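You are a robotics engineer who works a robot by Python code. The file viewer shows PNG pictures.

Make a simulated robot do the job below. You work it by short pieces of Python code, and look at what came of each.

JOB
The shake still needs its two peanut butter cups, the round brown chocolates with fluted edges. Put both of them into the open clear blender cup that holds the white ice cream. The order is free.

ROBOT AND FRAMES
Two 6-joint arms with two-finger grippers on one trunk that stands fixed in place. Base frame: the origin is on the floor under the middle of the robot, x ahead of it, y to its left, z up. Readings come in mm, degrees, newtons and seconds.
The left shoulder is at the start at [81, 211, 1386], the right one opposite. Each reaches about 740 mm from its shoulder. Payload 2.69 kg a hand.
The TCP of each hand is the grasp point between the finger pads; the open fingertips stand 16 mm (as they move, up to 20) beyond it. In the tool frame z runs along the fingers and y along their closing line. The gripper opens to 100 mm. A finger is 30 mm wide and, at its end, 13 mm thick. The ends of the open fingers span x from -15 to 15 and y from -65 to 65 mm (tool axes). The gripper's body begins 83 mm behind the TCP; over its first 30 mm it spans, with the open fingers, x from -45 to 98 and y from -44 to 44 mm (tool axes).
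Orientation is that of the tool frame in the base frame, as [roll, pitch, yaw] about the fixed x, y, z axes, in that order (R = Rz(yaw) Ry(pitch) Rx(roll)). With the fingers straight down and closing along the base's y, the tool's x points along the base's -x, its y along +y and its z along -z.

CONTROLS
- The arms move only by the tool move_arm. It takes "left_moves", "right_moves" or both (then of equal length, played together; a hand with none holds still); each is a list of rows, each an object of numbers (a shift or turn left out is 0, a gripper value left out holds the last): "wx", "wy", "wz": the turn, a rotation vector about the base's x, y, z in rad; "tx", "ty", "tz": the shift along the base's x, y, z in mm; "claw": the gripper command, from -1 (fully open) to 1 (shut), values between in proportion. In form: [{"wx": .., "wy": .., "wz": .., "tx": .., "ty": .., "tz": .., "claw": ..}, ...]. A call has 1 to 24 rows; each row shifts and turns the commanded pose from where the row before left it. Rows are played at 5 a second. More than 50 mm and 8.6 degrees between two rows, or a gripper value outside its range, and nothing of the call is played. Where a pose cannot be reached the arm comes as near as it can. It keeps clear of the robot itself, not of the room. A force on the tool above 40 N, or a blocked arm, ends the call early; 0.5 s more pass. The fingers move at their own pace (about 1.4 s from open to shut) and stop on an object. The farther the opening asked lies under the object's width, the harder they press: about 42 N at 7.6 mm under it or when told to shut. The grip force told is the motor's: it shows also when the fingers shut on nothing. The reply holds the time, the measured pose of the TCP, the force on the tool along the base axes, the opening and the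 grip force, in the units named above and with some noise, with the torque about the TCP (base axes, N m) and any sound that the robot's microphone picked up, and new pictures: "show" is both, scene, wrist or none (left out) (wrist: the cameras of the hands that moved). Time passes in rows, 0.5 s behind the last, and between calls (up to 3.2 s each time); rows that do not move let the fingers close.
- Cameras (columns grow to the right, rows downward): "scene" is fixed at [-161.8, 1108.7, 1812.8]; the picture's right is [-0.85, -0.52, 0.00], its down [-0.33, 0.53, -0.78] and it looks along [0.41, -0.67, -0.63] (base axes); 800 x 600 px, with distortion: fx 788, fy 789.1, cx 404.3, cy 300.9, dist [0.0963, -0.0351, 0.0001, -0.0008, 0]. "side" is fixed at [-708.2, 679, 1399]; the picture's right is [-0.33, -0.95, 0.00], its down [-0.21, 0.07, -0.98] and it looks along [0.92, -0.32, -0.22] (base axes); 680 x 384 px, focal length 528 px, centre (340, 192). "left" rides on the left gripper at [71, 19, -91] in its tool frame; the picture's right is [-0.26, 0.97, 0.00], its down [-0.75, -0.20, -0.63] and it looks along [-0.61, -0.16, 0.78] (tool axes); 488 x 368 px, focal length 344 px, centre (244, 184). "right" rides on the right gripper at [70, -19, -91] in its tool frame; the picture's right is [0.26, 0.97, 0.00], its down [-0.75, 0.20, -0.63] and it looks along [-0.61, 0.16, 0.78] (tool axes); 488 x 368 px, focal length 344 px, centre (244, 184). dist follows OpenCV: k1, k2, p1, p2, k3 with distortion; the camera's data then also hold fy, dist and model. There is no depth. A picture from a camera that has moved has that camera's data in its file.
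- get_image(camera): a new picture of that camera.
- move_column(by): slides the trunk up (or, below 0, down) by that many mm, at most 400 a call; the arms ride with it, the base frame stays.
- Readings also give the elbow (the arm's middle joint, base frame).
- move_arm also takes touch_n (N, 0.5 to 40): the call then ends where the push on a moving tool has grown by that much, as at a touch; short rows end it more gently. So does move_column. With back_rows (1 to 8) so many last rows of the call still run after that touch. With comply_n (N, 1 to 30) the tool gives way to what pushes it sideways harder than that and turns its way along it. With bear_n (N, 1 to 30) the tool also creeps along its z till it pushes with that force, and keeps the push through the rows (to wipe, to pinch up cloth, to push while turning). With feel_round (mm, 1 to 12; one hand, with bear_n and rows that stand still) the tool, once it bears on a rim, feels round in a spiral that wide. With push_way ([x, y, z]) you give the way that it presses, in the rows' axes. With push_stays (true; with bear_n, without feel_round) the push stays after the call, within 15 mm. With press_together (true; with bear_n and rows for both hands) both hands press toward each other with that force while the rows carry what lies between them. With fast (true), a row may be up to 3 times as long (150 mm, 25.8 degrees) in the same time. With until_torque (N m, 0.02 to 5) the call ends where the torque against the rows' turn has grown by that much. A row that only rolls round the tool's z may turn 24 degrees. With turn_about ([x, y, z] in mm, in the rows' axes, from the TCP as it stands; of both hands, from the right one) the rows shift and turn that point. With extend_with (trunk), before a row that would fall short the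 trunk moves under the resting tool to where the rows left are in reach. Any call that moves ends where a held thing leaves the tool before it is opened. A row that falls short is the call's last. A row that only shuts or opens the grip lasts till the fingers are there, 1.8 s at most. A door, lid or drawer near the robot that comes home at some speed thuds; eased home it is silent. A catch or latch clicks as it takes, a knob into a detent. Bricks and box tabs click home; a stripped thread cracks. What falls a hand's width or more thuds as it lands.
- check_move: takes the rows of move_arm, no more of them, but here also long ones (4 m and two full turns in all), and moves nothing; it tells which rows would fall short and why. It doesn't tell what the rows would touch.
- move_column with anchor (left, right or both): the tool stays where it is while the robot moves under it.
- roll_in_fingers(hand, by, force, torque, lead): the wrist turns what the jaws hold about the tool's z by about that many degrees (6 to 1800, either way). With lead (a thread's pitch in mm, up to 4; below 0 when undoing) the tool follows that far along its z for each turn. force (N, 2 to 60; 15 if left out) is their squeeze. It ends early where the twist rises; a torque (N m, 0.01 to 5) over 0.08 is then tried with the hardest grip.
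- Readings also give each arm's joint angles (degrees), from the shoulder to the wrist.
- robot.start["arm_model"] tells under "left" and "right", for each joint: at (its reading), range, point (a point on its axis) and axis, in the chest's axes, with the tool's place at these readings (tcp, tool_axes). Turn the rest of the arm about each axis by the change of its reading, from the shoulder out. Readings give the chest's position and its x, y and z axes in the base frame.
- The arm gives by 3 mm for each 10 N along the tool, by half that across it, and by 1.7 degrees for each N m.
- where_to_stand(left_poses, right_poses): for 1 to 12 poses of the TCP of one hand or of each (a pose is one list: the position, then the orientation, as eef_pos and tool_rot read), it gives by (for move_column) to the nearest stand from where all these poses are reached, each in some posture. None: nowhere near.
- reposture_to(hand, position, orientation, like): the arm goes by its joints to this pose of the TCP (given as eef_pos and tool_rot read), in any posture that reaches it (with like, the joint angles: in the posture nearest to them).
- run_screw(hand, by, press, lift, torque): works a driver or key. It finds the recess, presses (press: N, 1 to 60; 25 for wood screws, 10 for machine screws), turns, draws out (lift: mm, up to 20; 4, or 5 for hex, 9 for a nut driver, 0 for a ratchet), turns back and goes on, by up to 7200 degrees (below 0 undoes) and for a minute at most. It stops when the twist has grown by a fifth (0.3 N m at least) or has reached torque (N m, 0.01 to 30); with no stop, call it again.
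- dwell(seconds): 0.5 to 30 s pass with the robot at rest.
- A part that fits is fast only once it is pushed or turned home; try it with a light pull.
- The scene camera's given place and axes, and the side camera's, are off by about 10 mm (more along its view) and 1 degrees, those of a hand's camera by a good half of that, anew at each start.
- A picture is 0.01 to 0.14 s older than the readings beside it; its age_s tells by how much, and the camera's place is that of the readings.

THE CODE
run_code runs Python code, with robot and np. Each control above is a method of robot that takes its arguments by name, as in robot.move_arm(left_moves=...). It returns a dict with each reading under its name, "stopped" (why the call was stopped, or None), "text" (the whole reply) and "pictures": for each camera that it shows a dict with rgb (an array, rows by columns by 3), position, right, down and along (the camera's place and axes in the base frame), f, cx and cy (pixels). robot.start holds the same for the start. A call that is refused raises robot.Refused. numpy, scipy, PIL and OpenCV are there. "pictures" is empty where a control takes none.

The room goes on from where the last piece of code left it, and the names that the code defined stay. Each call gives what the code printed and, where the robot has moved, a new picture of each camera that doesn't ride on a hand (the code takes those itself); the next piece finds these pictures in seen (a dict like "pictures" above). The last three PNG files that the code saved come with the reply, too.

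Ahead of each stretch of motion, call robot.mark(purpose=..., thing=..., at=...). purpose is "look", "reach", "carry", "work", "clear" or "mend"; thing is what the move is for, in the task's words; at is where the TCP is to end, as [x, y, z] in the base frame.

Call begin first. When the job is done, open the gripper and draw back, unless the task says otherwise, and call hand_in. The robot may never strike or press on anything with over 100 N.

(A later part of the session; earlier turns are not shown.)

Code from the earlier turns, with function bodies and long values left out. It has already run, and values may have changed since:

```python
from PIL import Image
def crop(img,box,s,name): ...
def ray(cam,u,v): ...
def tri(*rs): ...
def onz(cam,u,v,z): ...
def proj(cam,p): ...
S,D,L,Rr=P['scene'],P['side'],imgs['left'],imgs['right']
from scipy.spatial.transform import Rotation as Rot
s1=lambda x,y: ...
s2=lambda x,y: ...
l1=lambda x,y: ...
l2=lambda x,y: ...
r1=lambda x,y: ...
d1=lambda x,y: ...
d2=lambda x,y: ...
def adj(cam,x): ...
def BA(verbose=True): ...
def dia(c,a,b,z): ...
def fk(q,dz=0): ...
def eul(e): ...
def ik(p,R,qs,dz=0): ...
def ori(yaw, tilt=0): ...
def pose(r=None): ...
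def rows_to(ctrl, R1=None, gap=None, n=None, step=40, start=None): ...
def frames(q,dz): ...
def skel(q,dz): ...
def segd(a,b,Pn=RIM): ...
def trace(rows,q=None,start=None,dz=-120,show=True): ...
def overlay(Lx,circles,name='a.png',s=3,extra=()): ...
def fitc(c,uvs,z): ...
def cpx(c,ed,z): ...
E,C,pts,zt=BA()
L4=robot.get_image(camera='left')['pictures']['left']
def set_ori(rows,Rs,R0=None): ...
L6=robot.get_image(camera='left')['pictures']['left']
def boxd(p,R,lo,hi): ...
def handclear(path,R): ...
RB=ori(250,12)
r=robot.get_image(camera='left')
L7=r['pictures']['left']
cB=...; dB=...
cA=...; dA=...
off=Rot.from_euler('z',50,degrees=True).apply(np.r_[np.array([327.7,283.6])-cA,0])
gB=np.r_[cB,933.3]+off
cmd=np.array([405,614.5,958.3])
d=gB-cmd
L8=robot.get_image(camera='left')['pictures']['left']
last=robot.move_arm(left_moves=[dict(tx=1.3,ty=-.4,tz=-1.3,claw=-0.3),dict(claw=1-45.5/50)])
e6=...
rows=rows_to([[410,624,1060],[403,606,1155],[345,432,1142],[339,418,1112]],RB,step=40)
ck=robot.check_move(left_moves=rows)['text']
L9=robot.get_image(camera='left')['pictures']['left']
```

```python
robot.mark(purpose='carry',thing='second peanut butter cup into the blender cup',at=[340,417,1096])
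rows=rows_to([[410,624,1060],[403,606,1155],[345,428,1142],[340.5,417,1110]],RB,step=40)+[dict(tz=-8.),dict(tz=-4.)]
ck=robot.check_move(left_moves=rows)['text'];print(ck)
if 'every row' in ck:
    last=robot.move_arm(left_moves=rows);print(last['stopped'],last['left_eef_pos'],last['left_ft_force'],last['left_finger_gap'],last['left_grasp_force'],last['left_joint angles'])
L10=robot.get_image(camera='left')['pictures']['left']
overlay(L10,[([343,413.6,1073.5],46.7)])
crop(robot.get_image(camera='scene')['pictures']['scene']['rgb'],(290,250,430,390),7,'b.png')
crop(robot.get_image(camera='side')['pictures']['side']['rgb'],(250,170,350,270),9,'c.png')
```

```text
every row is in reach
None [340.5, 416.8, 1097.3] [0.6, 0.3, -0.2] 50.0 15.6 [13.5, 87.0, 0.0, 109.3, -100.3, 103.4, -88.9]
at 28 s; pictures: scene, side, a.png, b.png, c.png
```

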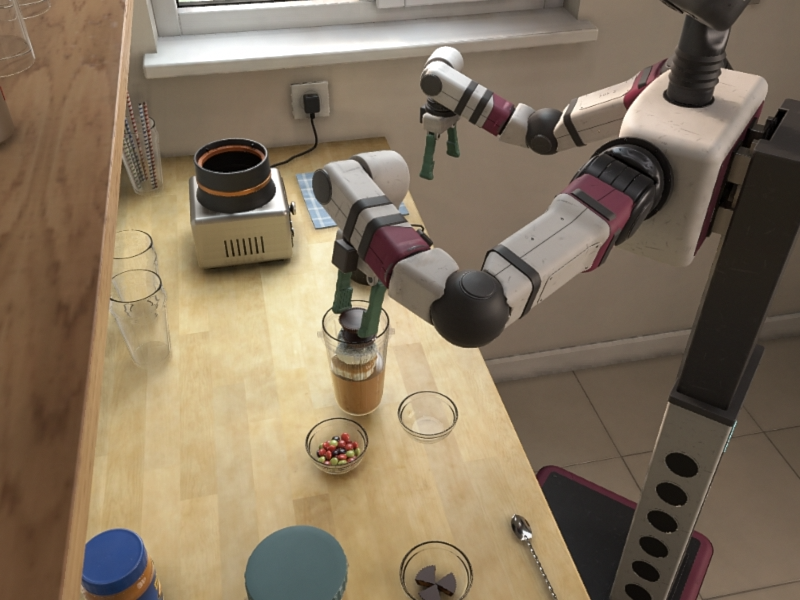

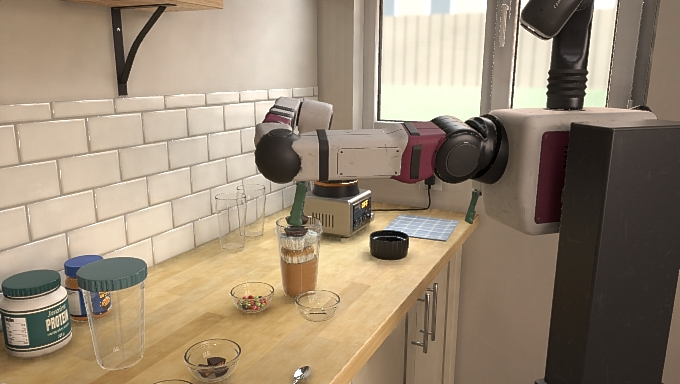

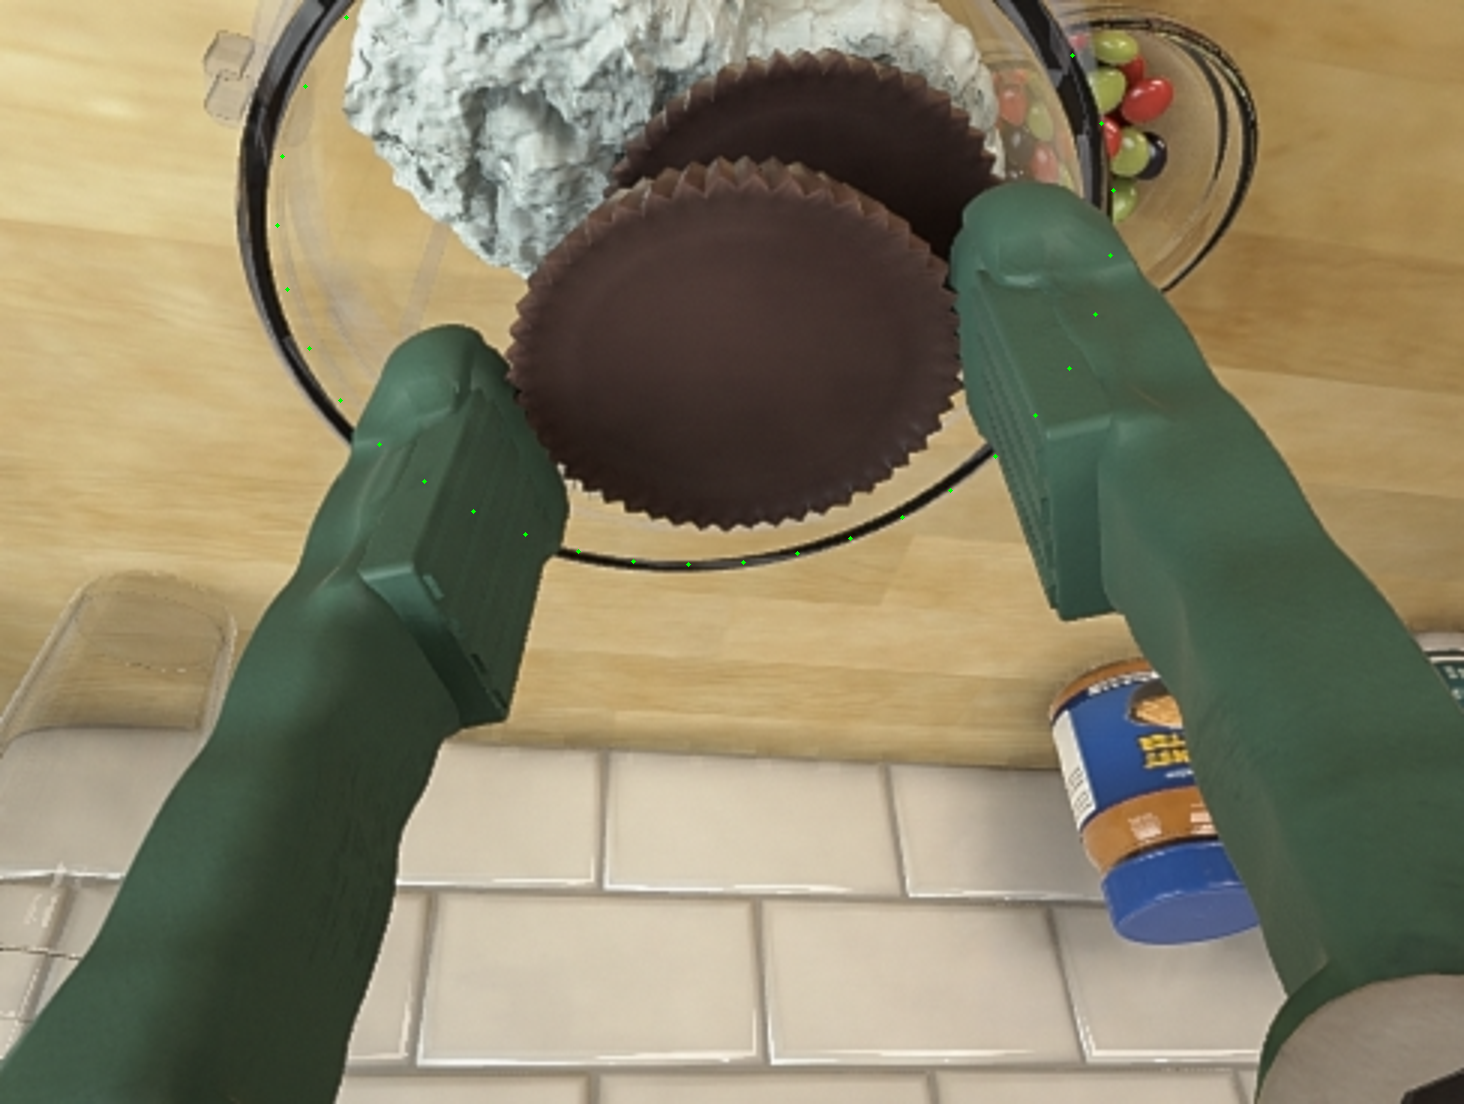

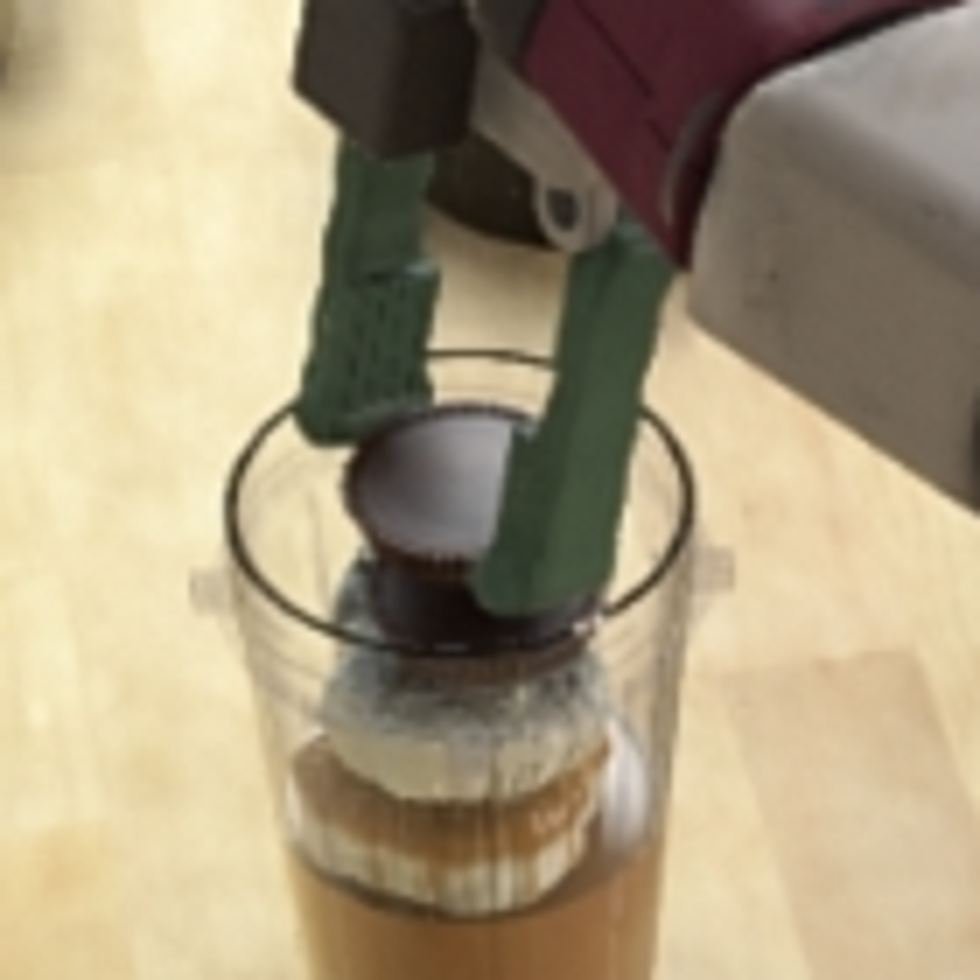

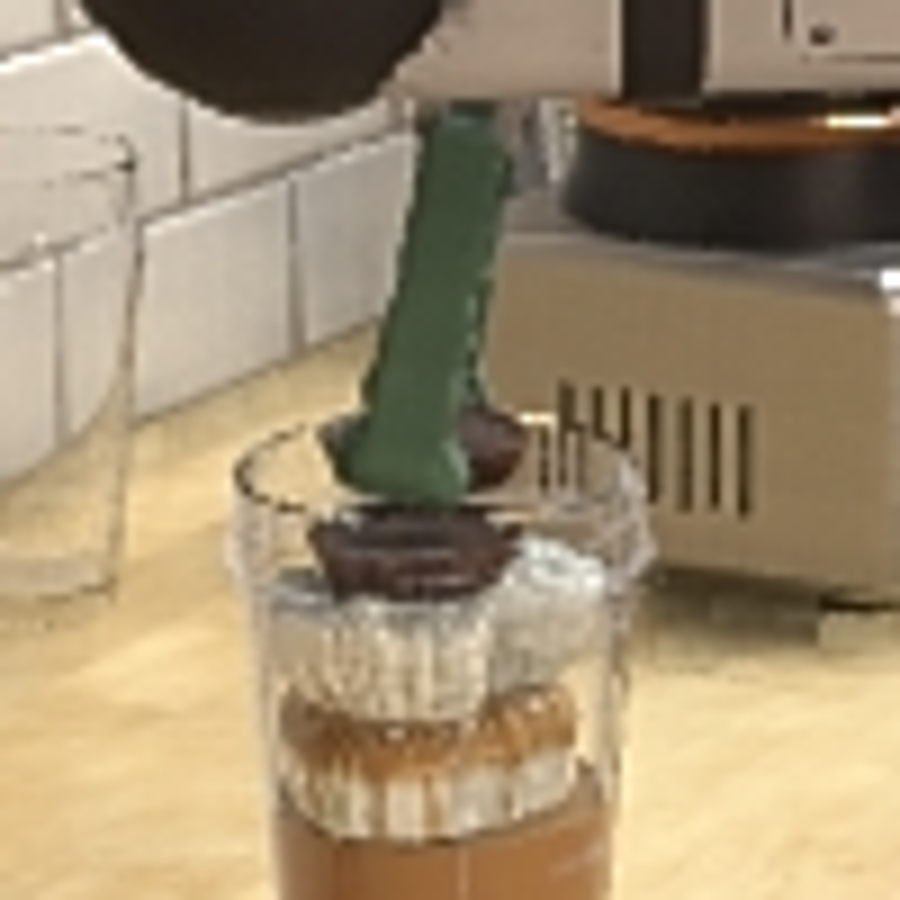

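```python
rows=rows_to([[338,412,1140],[285,335,1150]],RB,gap=100,step=35)
rows[0]['claw']=1-72/50
ck=robot.check_move(left_moves=rows)['text'];print(ck);trace(rows)
robot.mark(purpose='clear',thing='second peanut butter cup',at=[285,335,1150])
last=robot.move_arm(left_moves=[dict(claw=1-68/50)]);print(last['stopped'],last['left_finger_gap'],last['left_ft_force'])
L11=robot.get_image(camera='left')['pictures']['left']
if 'every row' in ck and last['stopped'] is None:
    last=robot.move_arm(left_moves=rows);print(last['text'])
L12=robot.get_image(camera='left')['pictures']['left']
Image.fromarray(np.hstack([L11['rgb'],L12['rgb']])).resize((1952,736),Image.BICUBIC).save('a.png')
crop(robot.get_image(camera='scene')['pictures']['scene']['rgb'],(290,250,430,390),7,'b.png')
crop(robot.get_image(camera='side')['pictures']['side']['rgb'],(250,170,350,270),9,'c.png')
```

```text
left hand would fall short: row 4 (row 4: joint 5 at its end (1 is at the shoulder); short by 9.0 mm and 0.0 degrees; another posture of the arm reaches the last pose; with extend_with the robot looks for a place from which the rows are in reach)
[ 337.  412. 1114.] [ 16.  88.   0. 110. -98. 105. -88.] 0.0 elbow [ 127.  496. 1265.] fa [ 344.  423. 1326.] [262.0, 265.0, 233.0, 241.0, 188.0]
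[ 326.  395. 1131.] [ 18.  90.   0. 114. -94. 108. -83.] 0.0 elbow [ 129.  496. 1276.] fa [ 337.  404. 1344.] [267.0, 272.0, 247.0, 259.0, 205.0]
[ 310.  371. 1142.] [ 22.  89.   0. 120. -91. 112. -76.] 0.0 elbow [ 137.  494. 1275.] fa [ 327.  377. 1354.] [263.0, 266.0, 250.0, 273.0, 218.0]
[ 295.  349. 1148.] [ 26.  87.   0. 125. -88. 115. -68.] 2.5 elbow [ 146.  493. 1271.] fa [ 316.  353. 1359.] [254.0, 256.0, 247.0, 284.0, 229.0]
[ 285.  335. 1150.] [ 27.  87.   0. 129. -85. 115. -64.] 6.9 elbow [ 147.  492. 1273.] fa [ 306.  340. 1361.] [255.0, 257.0, 249.0, 289.0, 236.0]
None 67.7 [1.0, -0.2, -0.5]
at 29 s; pictures: scene, side, a.png, b.png, c.png
```

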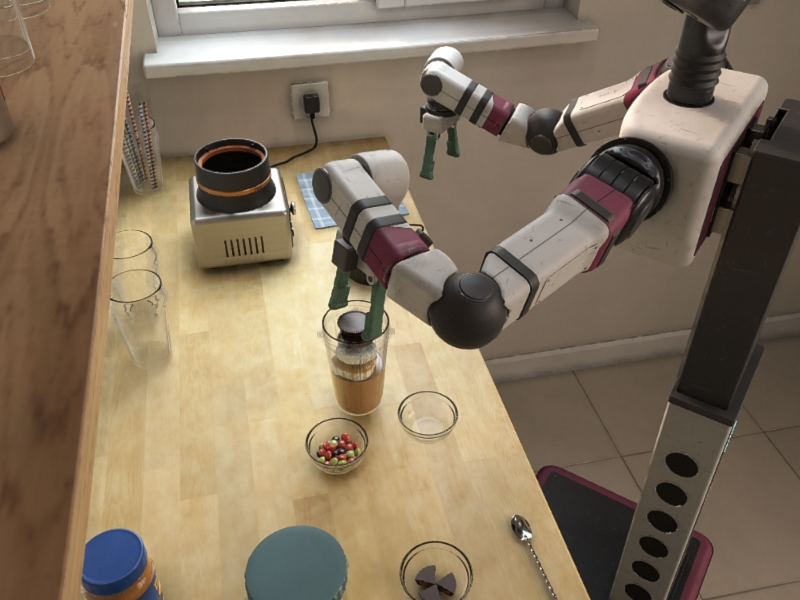

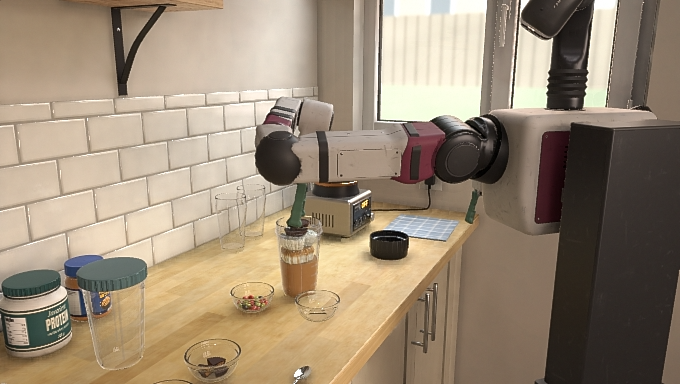

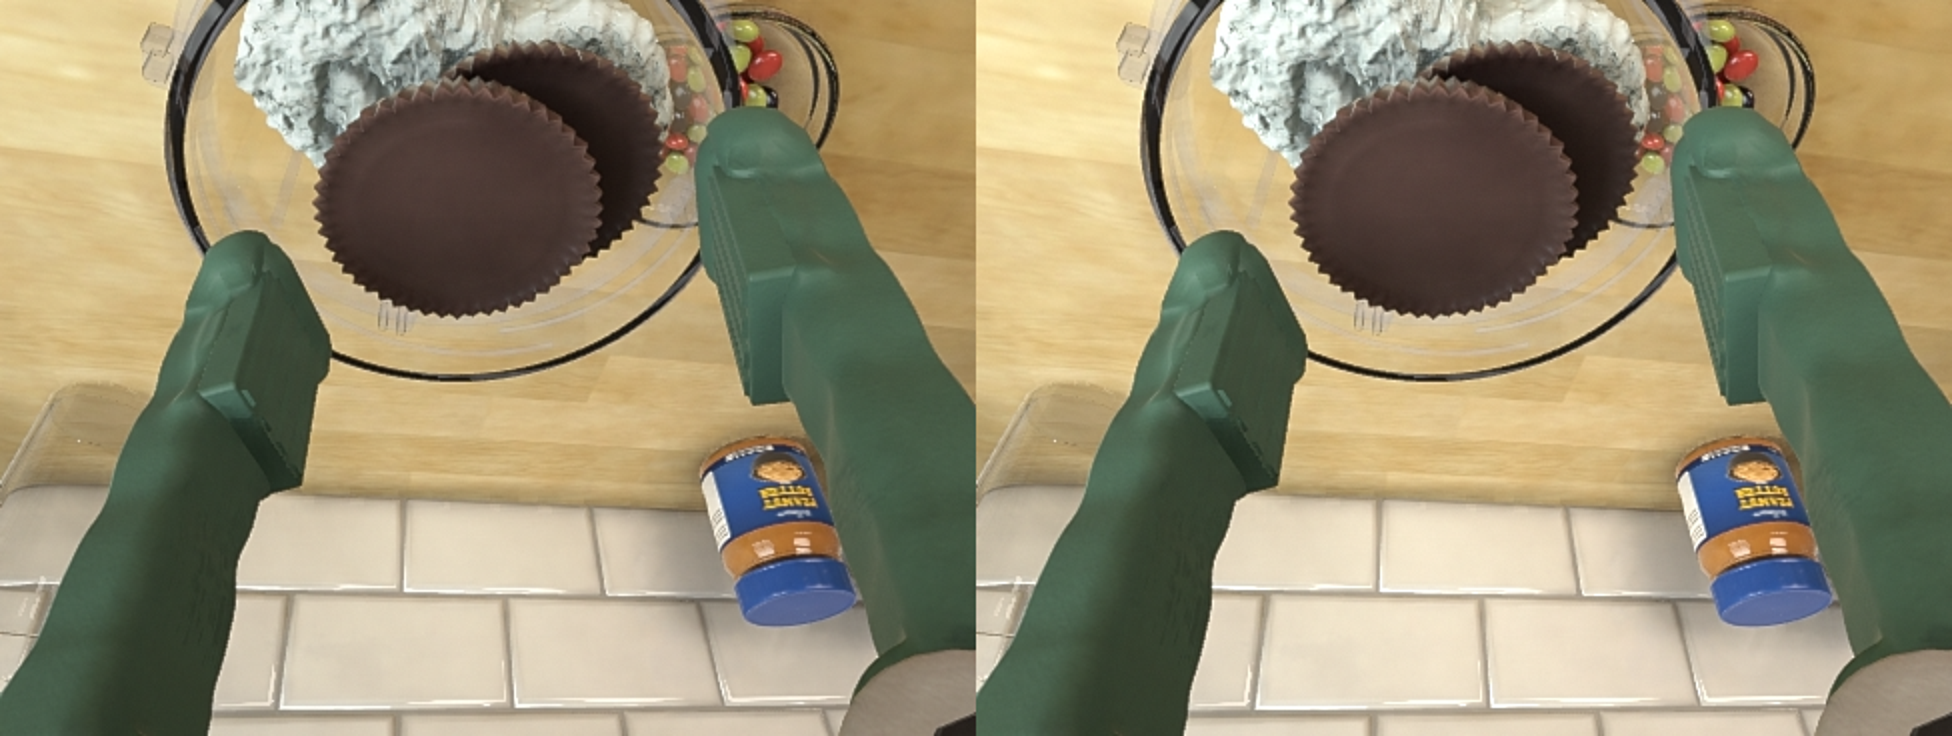

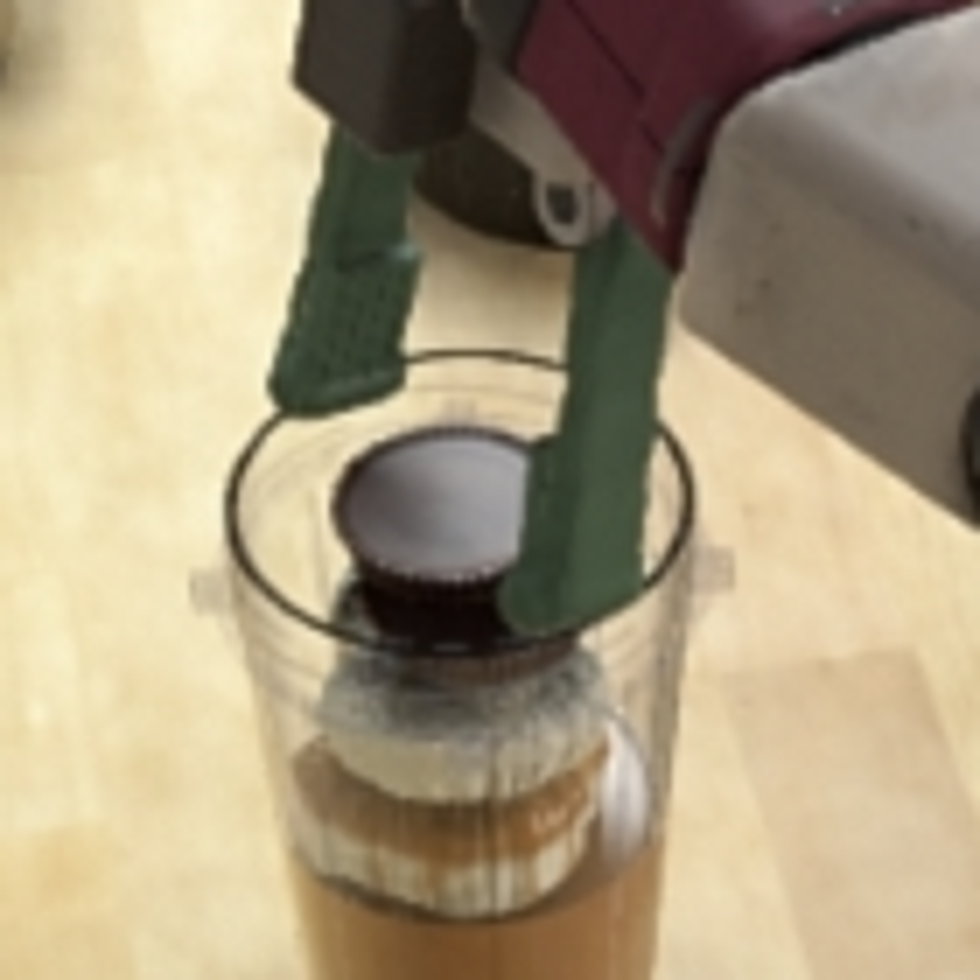

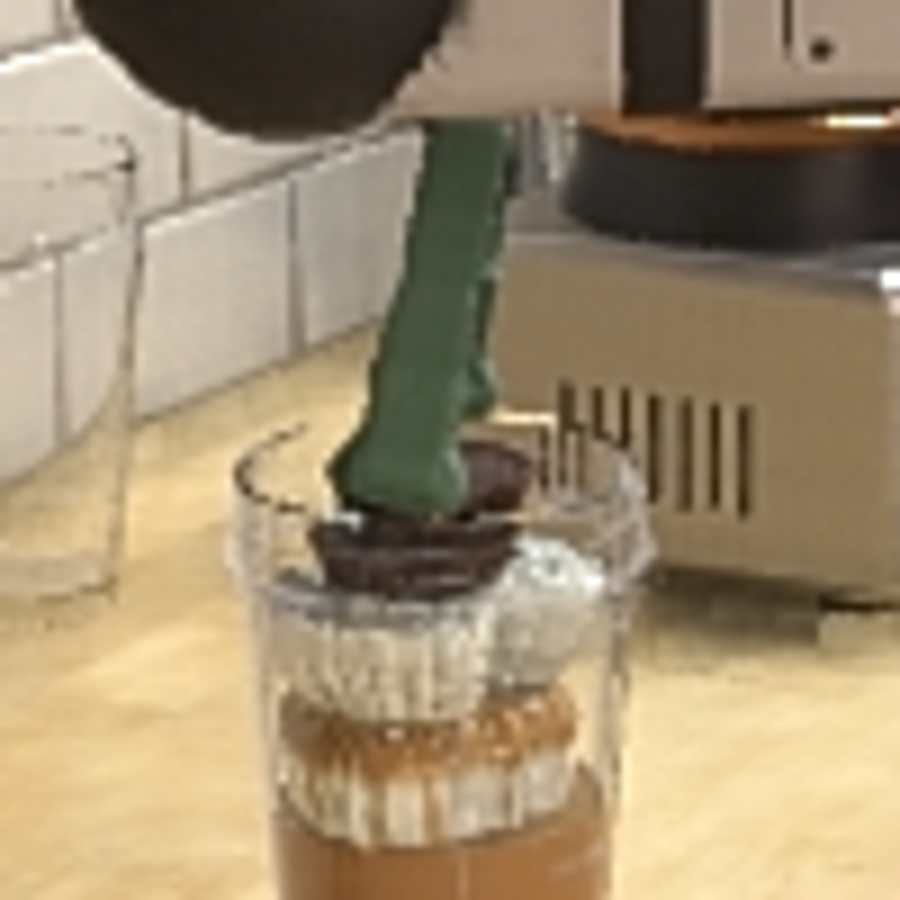

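```python
for end,t in (([268,315,1145],5),([268,315,1138],4),([275,325,1135],4)):
    rows=rows_to([[338,412,1140],end],ori(250,t),gap=100,step=35)
    rows[0]['claw']=1-76/50
    ck=robot.check_move(left_moves=rows)['text'];print(ck)
    if 'every row' in ck:
        trace(rows)
        robot.mark(purpose='clear',thing='blender cup',at=end)
        last=robot.move_arm(left_moves=rows);print(last['text']);break
L12=robot.get_image(camera='left')['pictures']['left']
overlay(L12,[])
S3=robot.get_image(camera='scene')['pictures']['scene'];D3=robot.get_image(camera='side')['pictures']['side']
crop(S3['rgb'],(290,250,430,390),7,'b.png')
crop(D3['rgb'],(250,170,350,270),9,'c.png')
```

```text
every row is in reach
[ 337.  411. 1112.] [ 16.  88.   0. 110. -98. 106. -88.] 0.0 elbow [ 128.  496. 1263.] fa [ 345.  425. 1325.] [260.0, 263.0, 231.0, 240.0, 187.0]
[ 326.  395. 1127.] [ 17.  90.   0. 113. -93. 106. -84.] 0.0 elbow [ 126.  496. 1277.] fa [ 338.  412. 1339.] [269.0, 274.0, 246.0, 256.0, 202.0]
[ 309.  372. 1137.] [ 18.  92.   0. 118. -88. 106. -78.] 0.0 elbow [ 125.  496. 1286.] fa [ 329.  391. 1348.] [275.0, 281.0, 255.0, 268.0, 213.0]
[ 292.  349. 1142.] [ 21.  91.   0. 123. -84. 108. -71.] 0.0 elbow [ 130.  495. 1284.] fa [ 319.  369. 1352.] [271.0, 276.0, 256.0, 277.0, 223.0]
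[ 278.  328. 1144.] [ 24.  88.   0. 127. -81. 111. -64.] 0.0 elbow [ 143.  493. 1271.] fa [ 311.  348. 1353.] [257.0, 258.0, 247.0, 281.0, 232.0]
[ 268.  315. 1145.] [ 28.  84.   0. 131. -80. 115. -59.] 0.0 elbow [ 156.  490. 1258.] fa [ 306.  334. 1354.] [239.0, 238.0, 233.0, 283.0, 238.0]
time: 30.5
left_eef_pos: [266.9, 317.4, 1148.5]
left_tool_rot: [179.9, 5.1, -109.9]
left_ft_force: [-0.4, 0.1, 0.2]
left_wrist_torque: [-0.02, -0.03, -0.01]
left_finger_gap: 99.3
left_grasp_force: 0.1
left_joint angles: [27.0, 86.0, 0.0, 130.4, -78.8, 113.3, -59.4]
left_elbow: [152.7, 491.4, 1264.5]
right_eef_pos: [562.1, -212.4, 975.2]
right_tool_rot: [-180.0, 0.0, 179.8]
right_ft_force: [0.5, 0.5, -0.1]
right_wrist_torque: [0.03, 0.01, 0.0]
right_finger_gap: 100.0
right_grasp_force: 0.2
right_joint angles: [52.7, 6.5, 0.0, 63.3, 11.6, -113.5, 13.3]
right_elbow: [327.0, -202.6, 1110.4]
left joints allow a turn about the tool's z of: [110.0, -230.0]
trunk travel left (down, up): [-820.0, 120.0]
chest position: [0.1, 0.4, 1261.8]
chest axes: [[1.0, 0.0, 0.0001], [0.0, 1.0, -0.0001], [-0.0001, 0.0001, 1.0]]
at 30 s; pictures: scene, side, a.png, b.png, c.png
```

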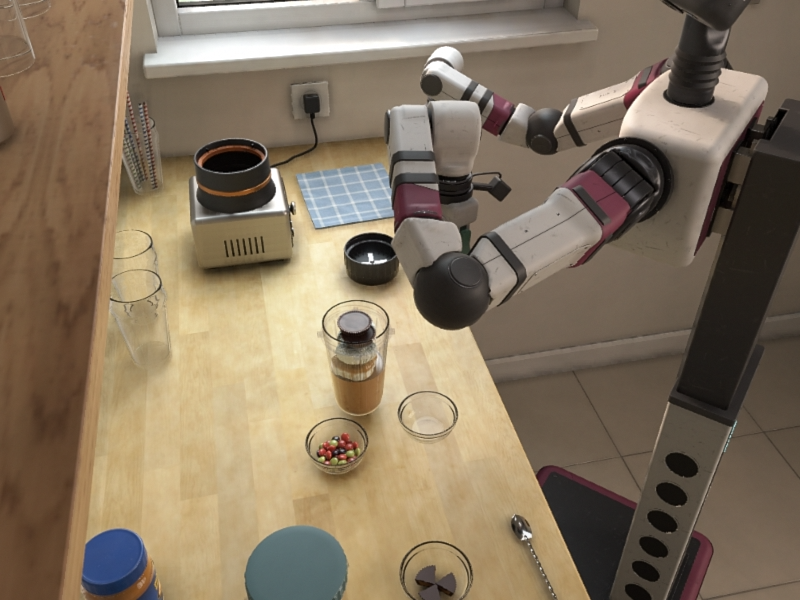

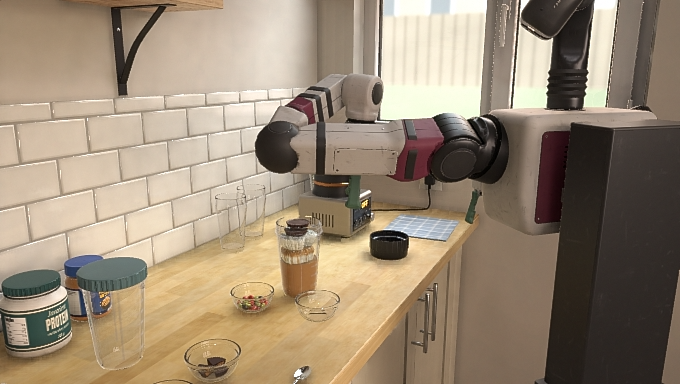

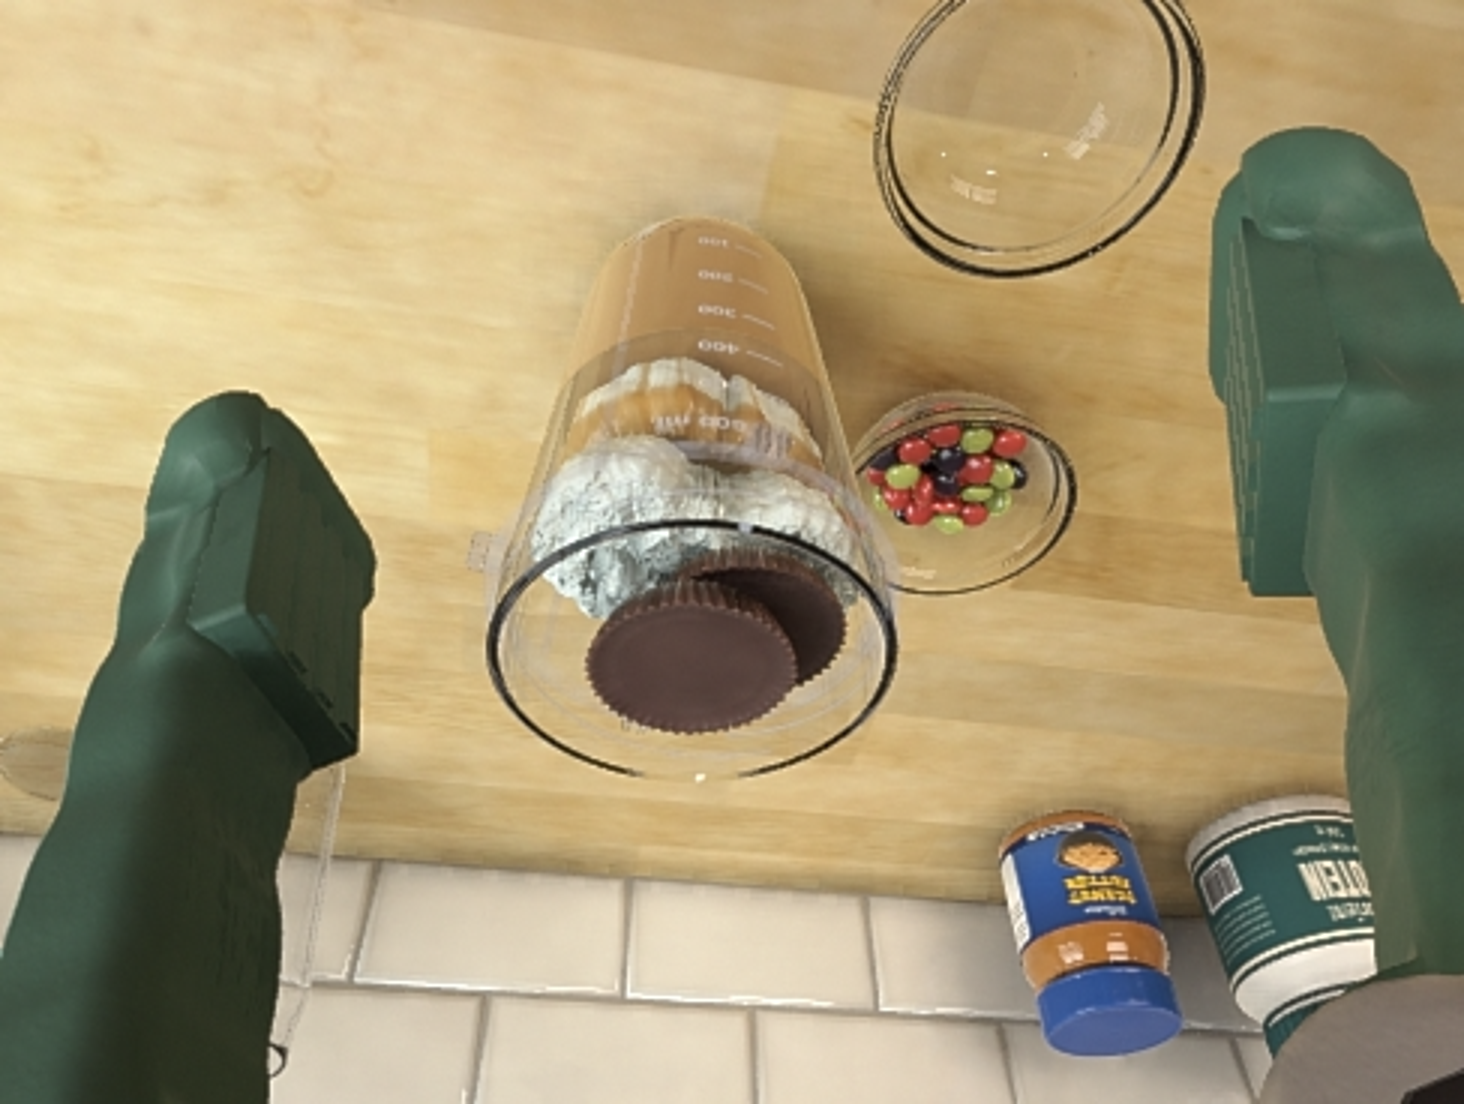

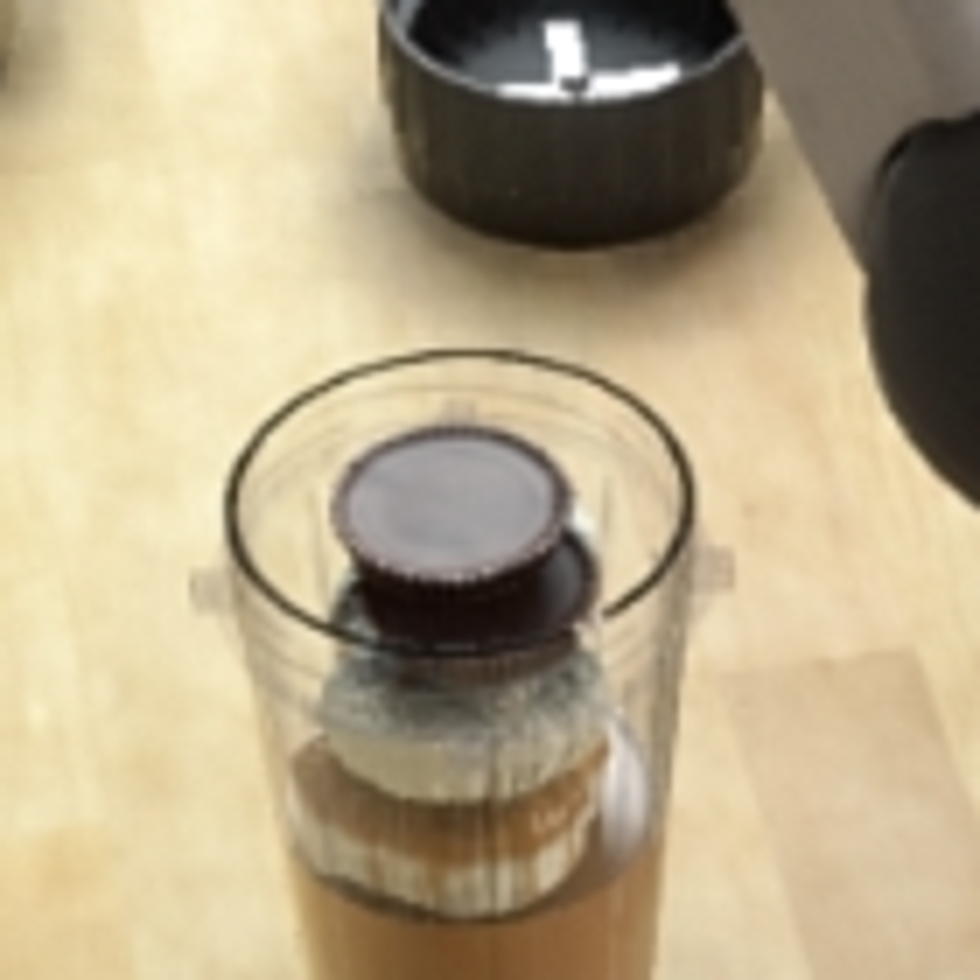

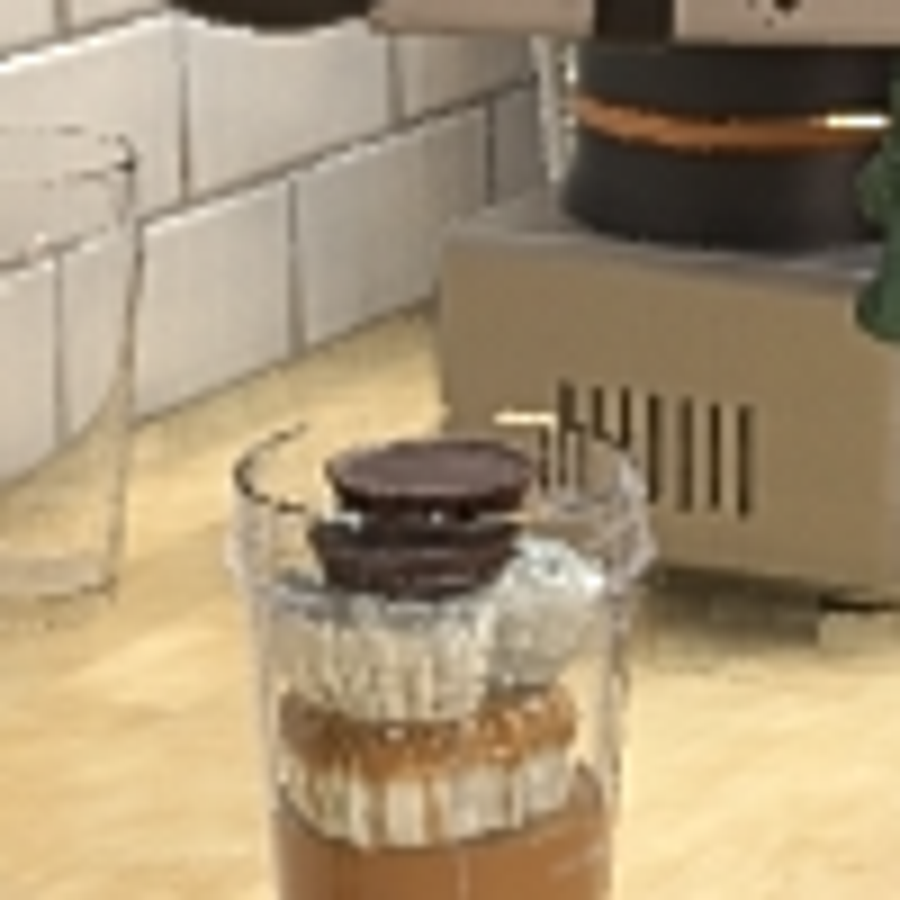

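```python
s3=lambda x,y:(290+x/7,250+y/7);d3=lambda x,y:(250+x/9,170+y/9)
print('rim',tri(ray(C['S'],*s3(460,502)),ray(C['D'],*d3(440,468))))
print('top of second',tri(ray(C['S'],*s3(452,503)),ray(C['D'],*d3(431,468))))
Image.fromarray(np.abs(S3['rgb'].astype(int)-S['rgb']).clip(0,85).astype(np.uint8)*3).save('a.png')
Image.fromarray(np.abs(D3['rgb'].astype(int)-D['rgb']).clip(0,85).astype(np.uint8)*3).save('b.png')
```

```text
rim (array([ 341.9,  411.3, 1075.1]), [0.5, 0.5])
top of second (array([ 342.8,  413. , 1075.2]), [0.2, 0.2])
at 30 s; pictures: a.png, b.png
```

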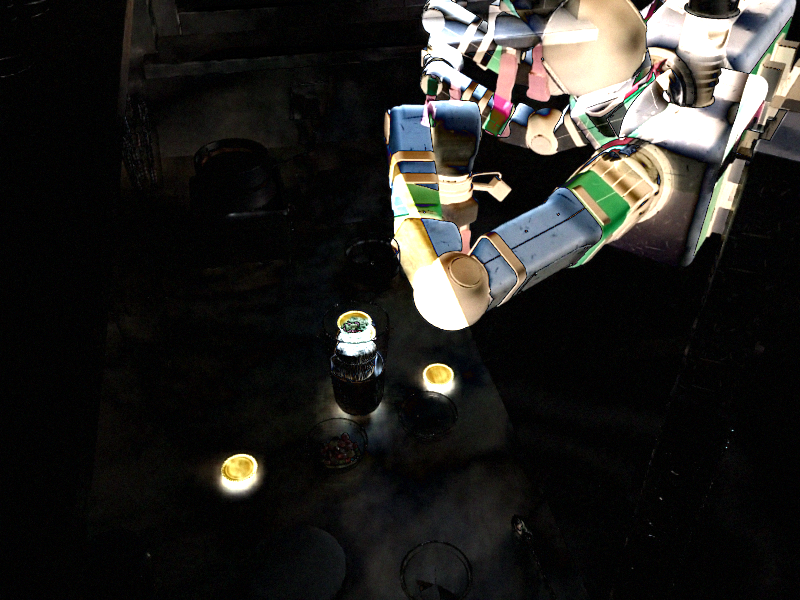

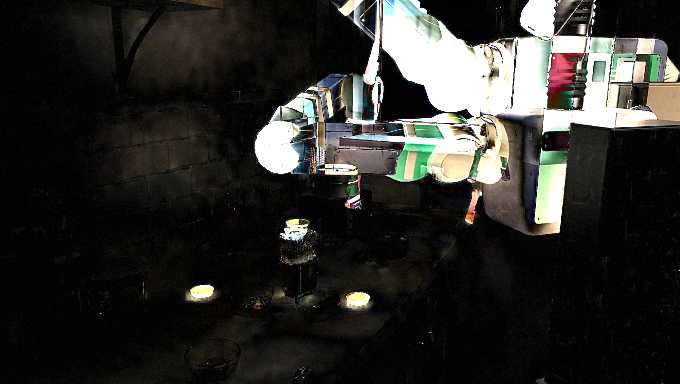

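Request:
hand_in()

```text
Handed in.
```

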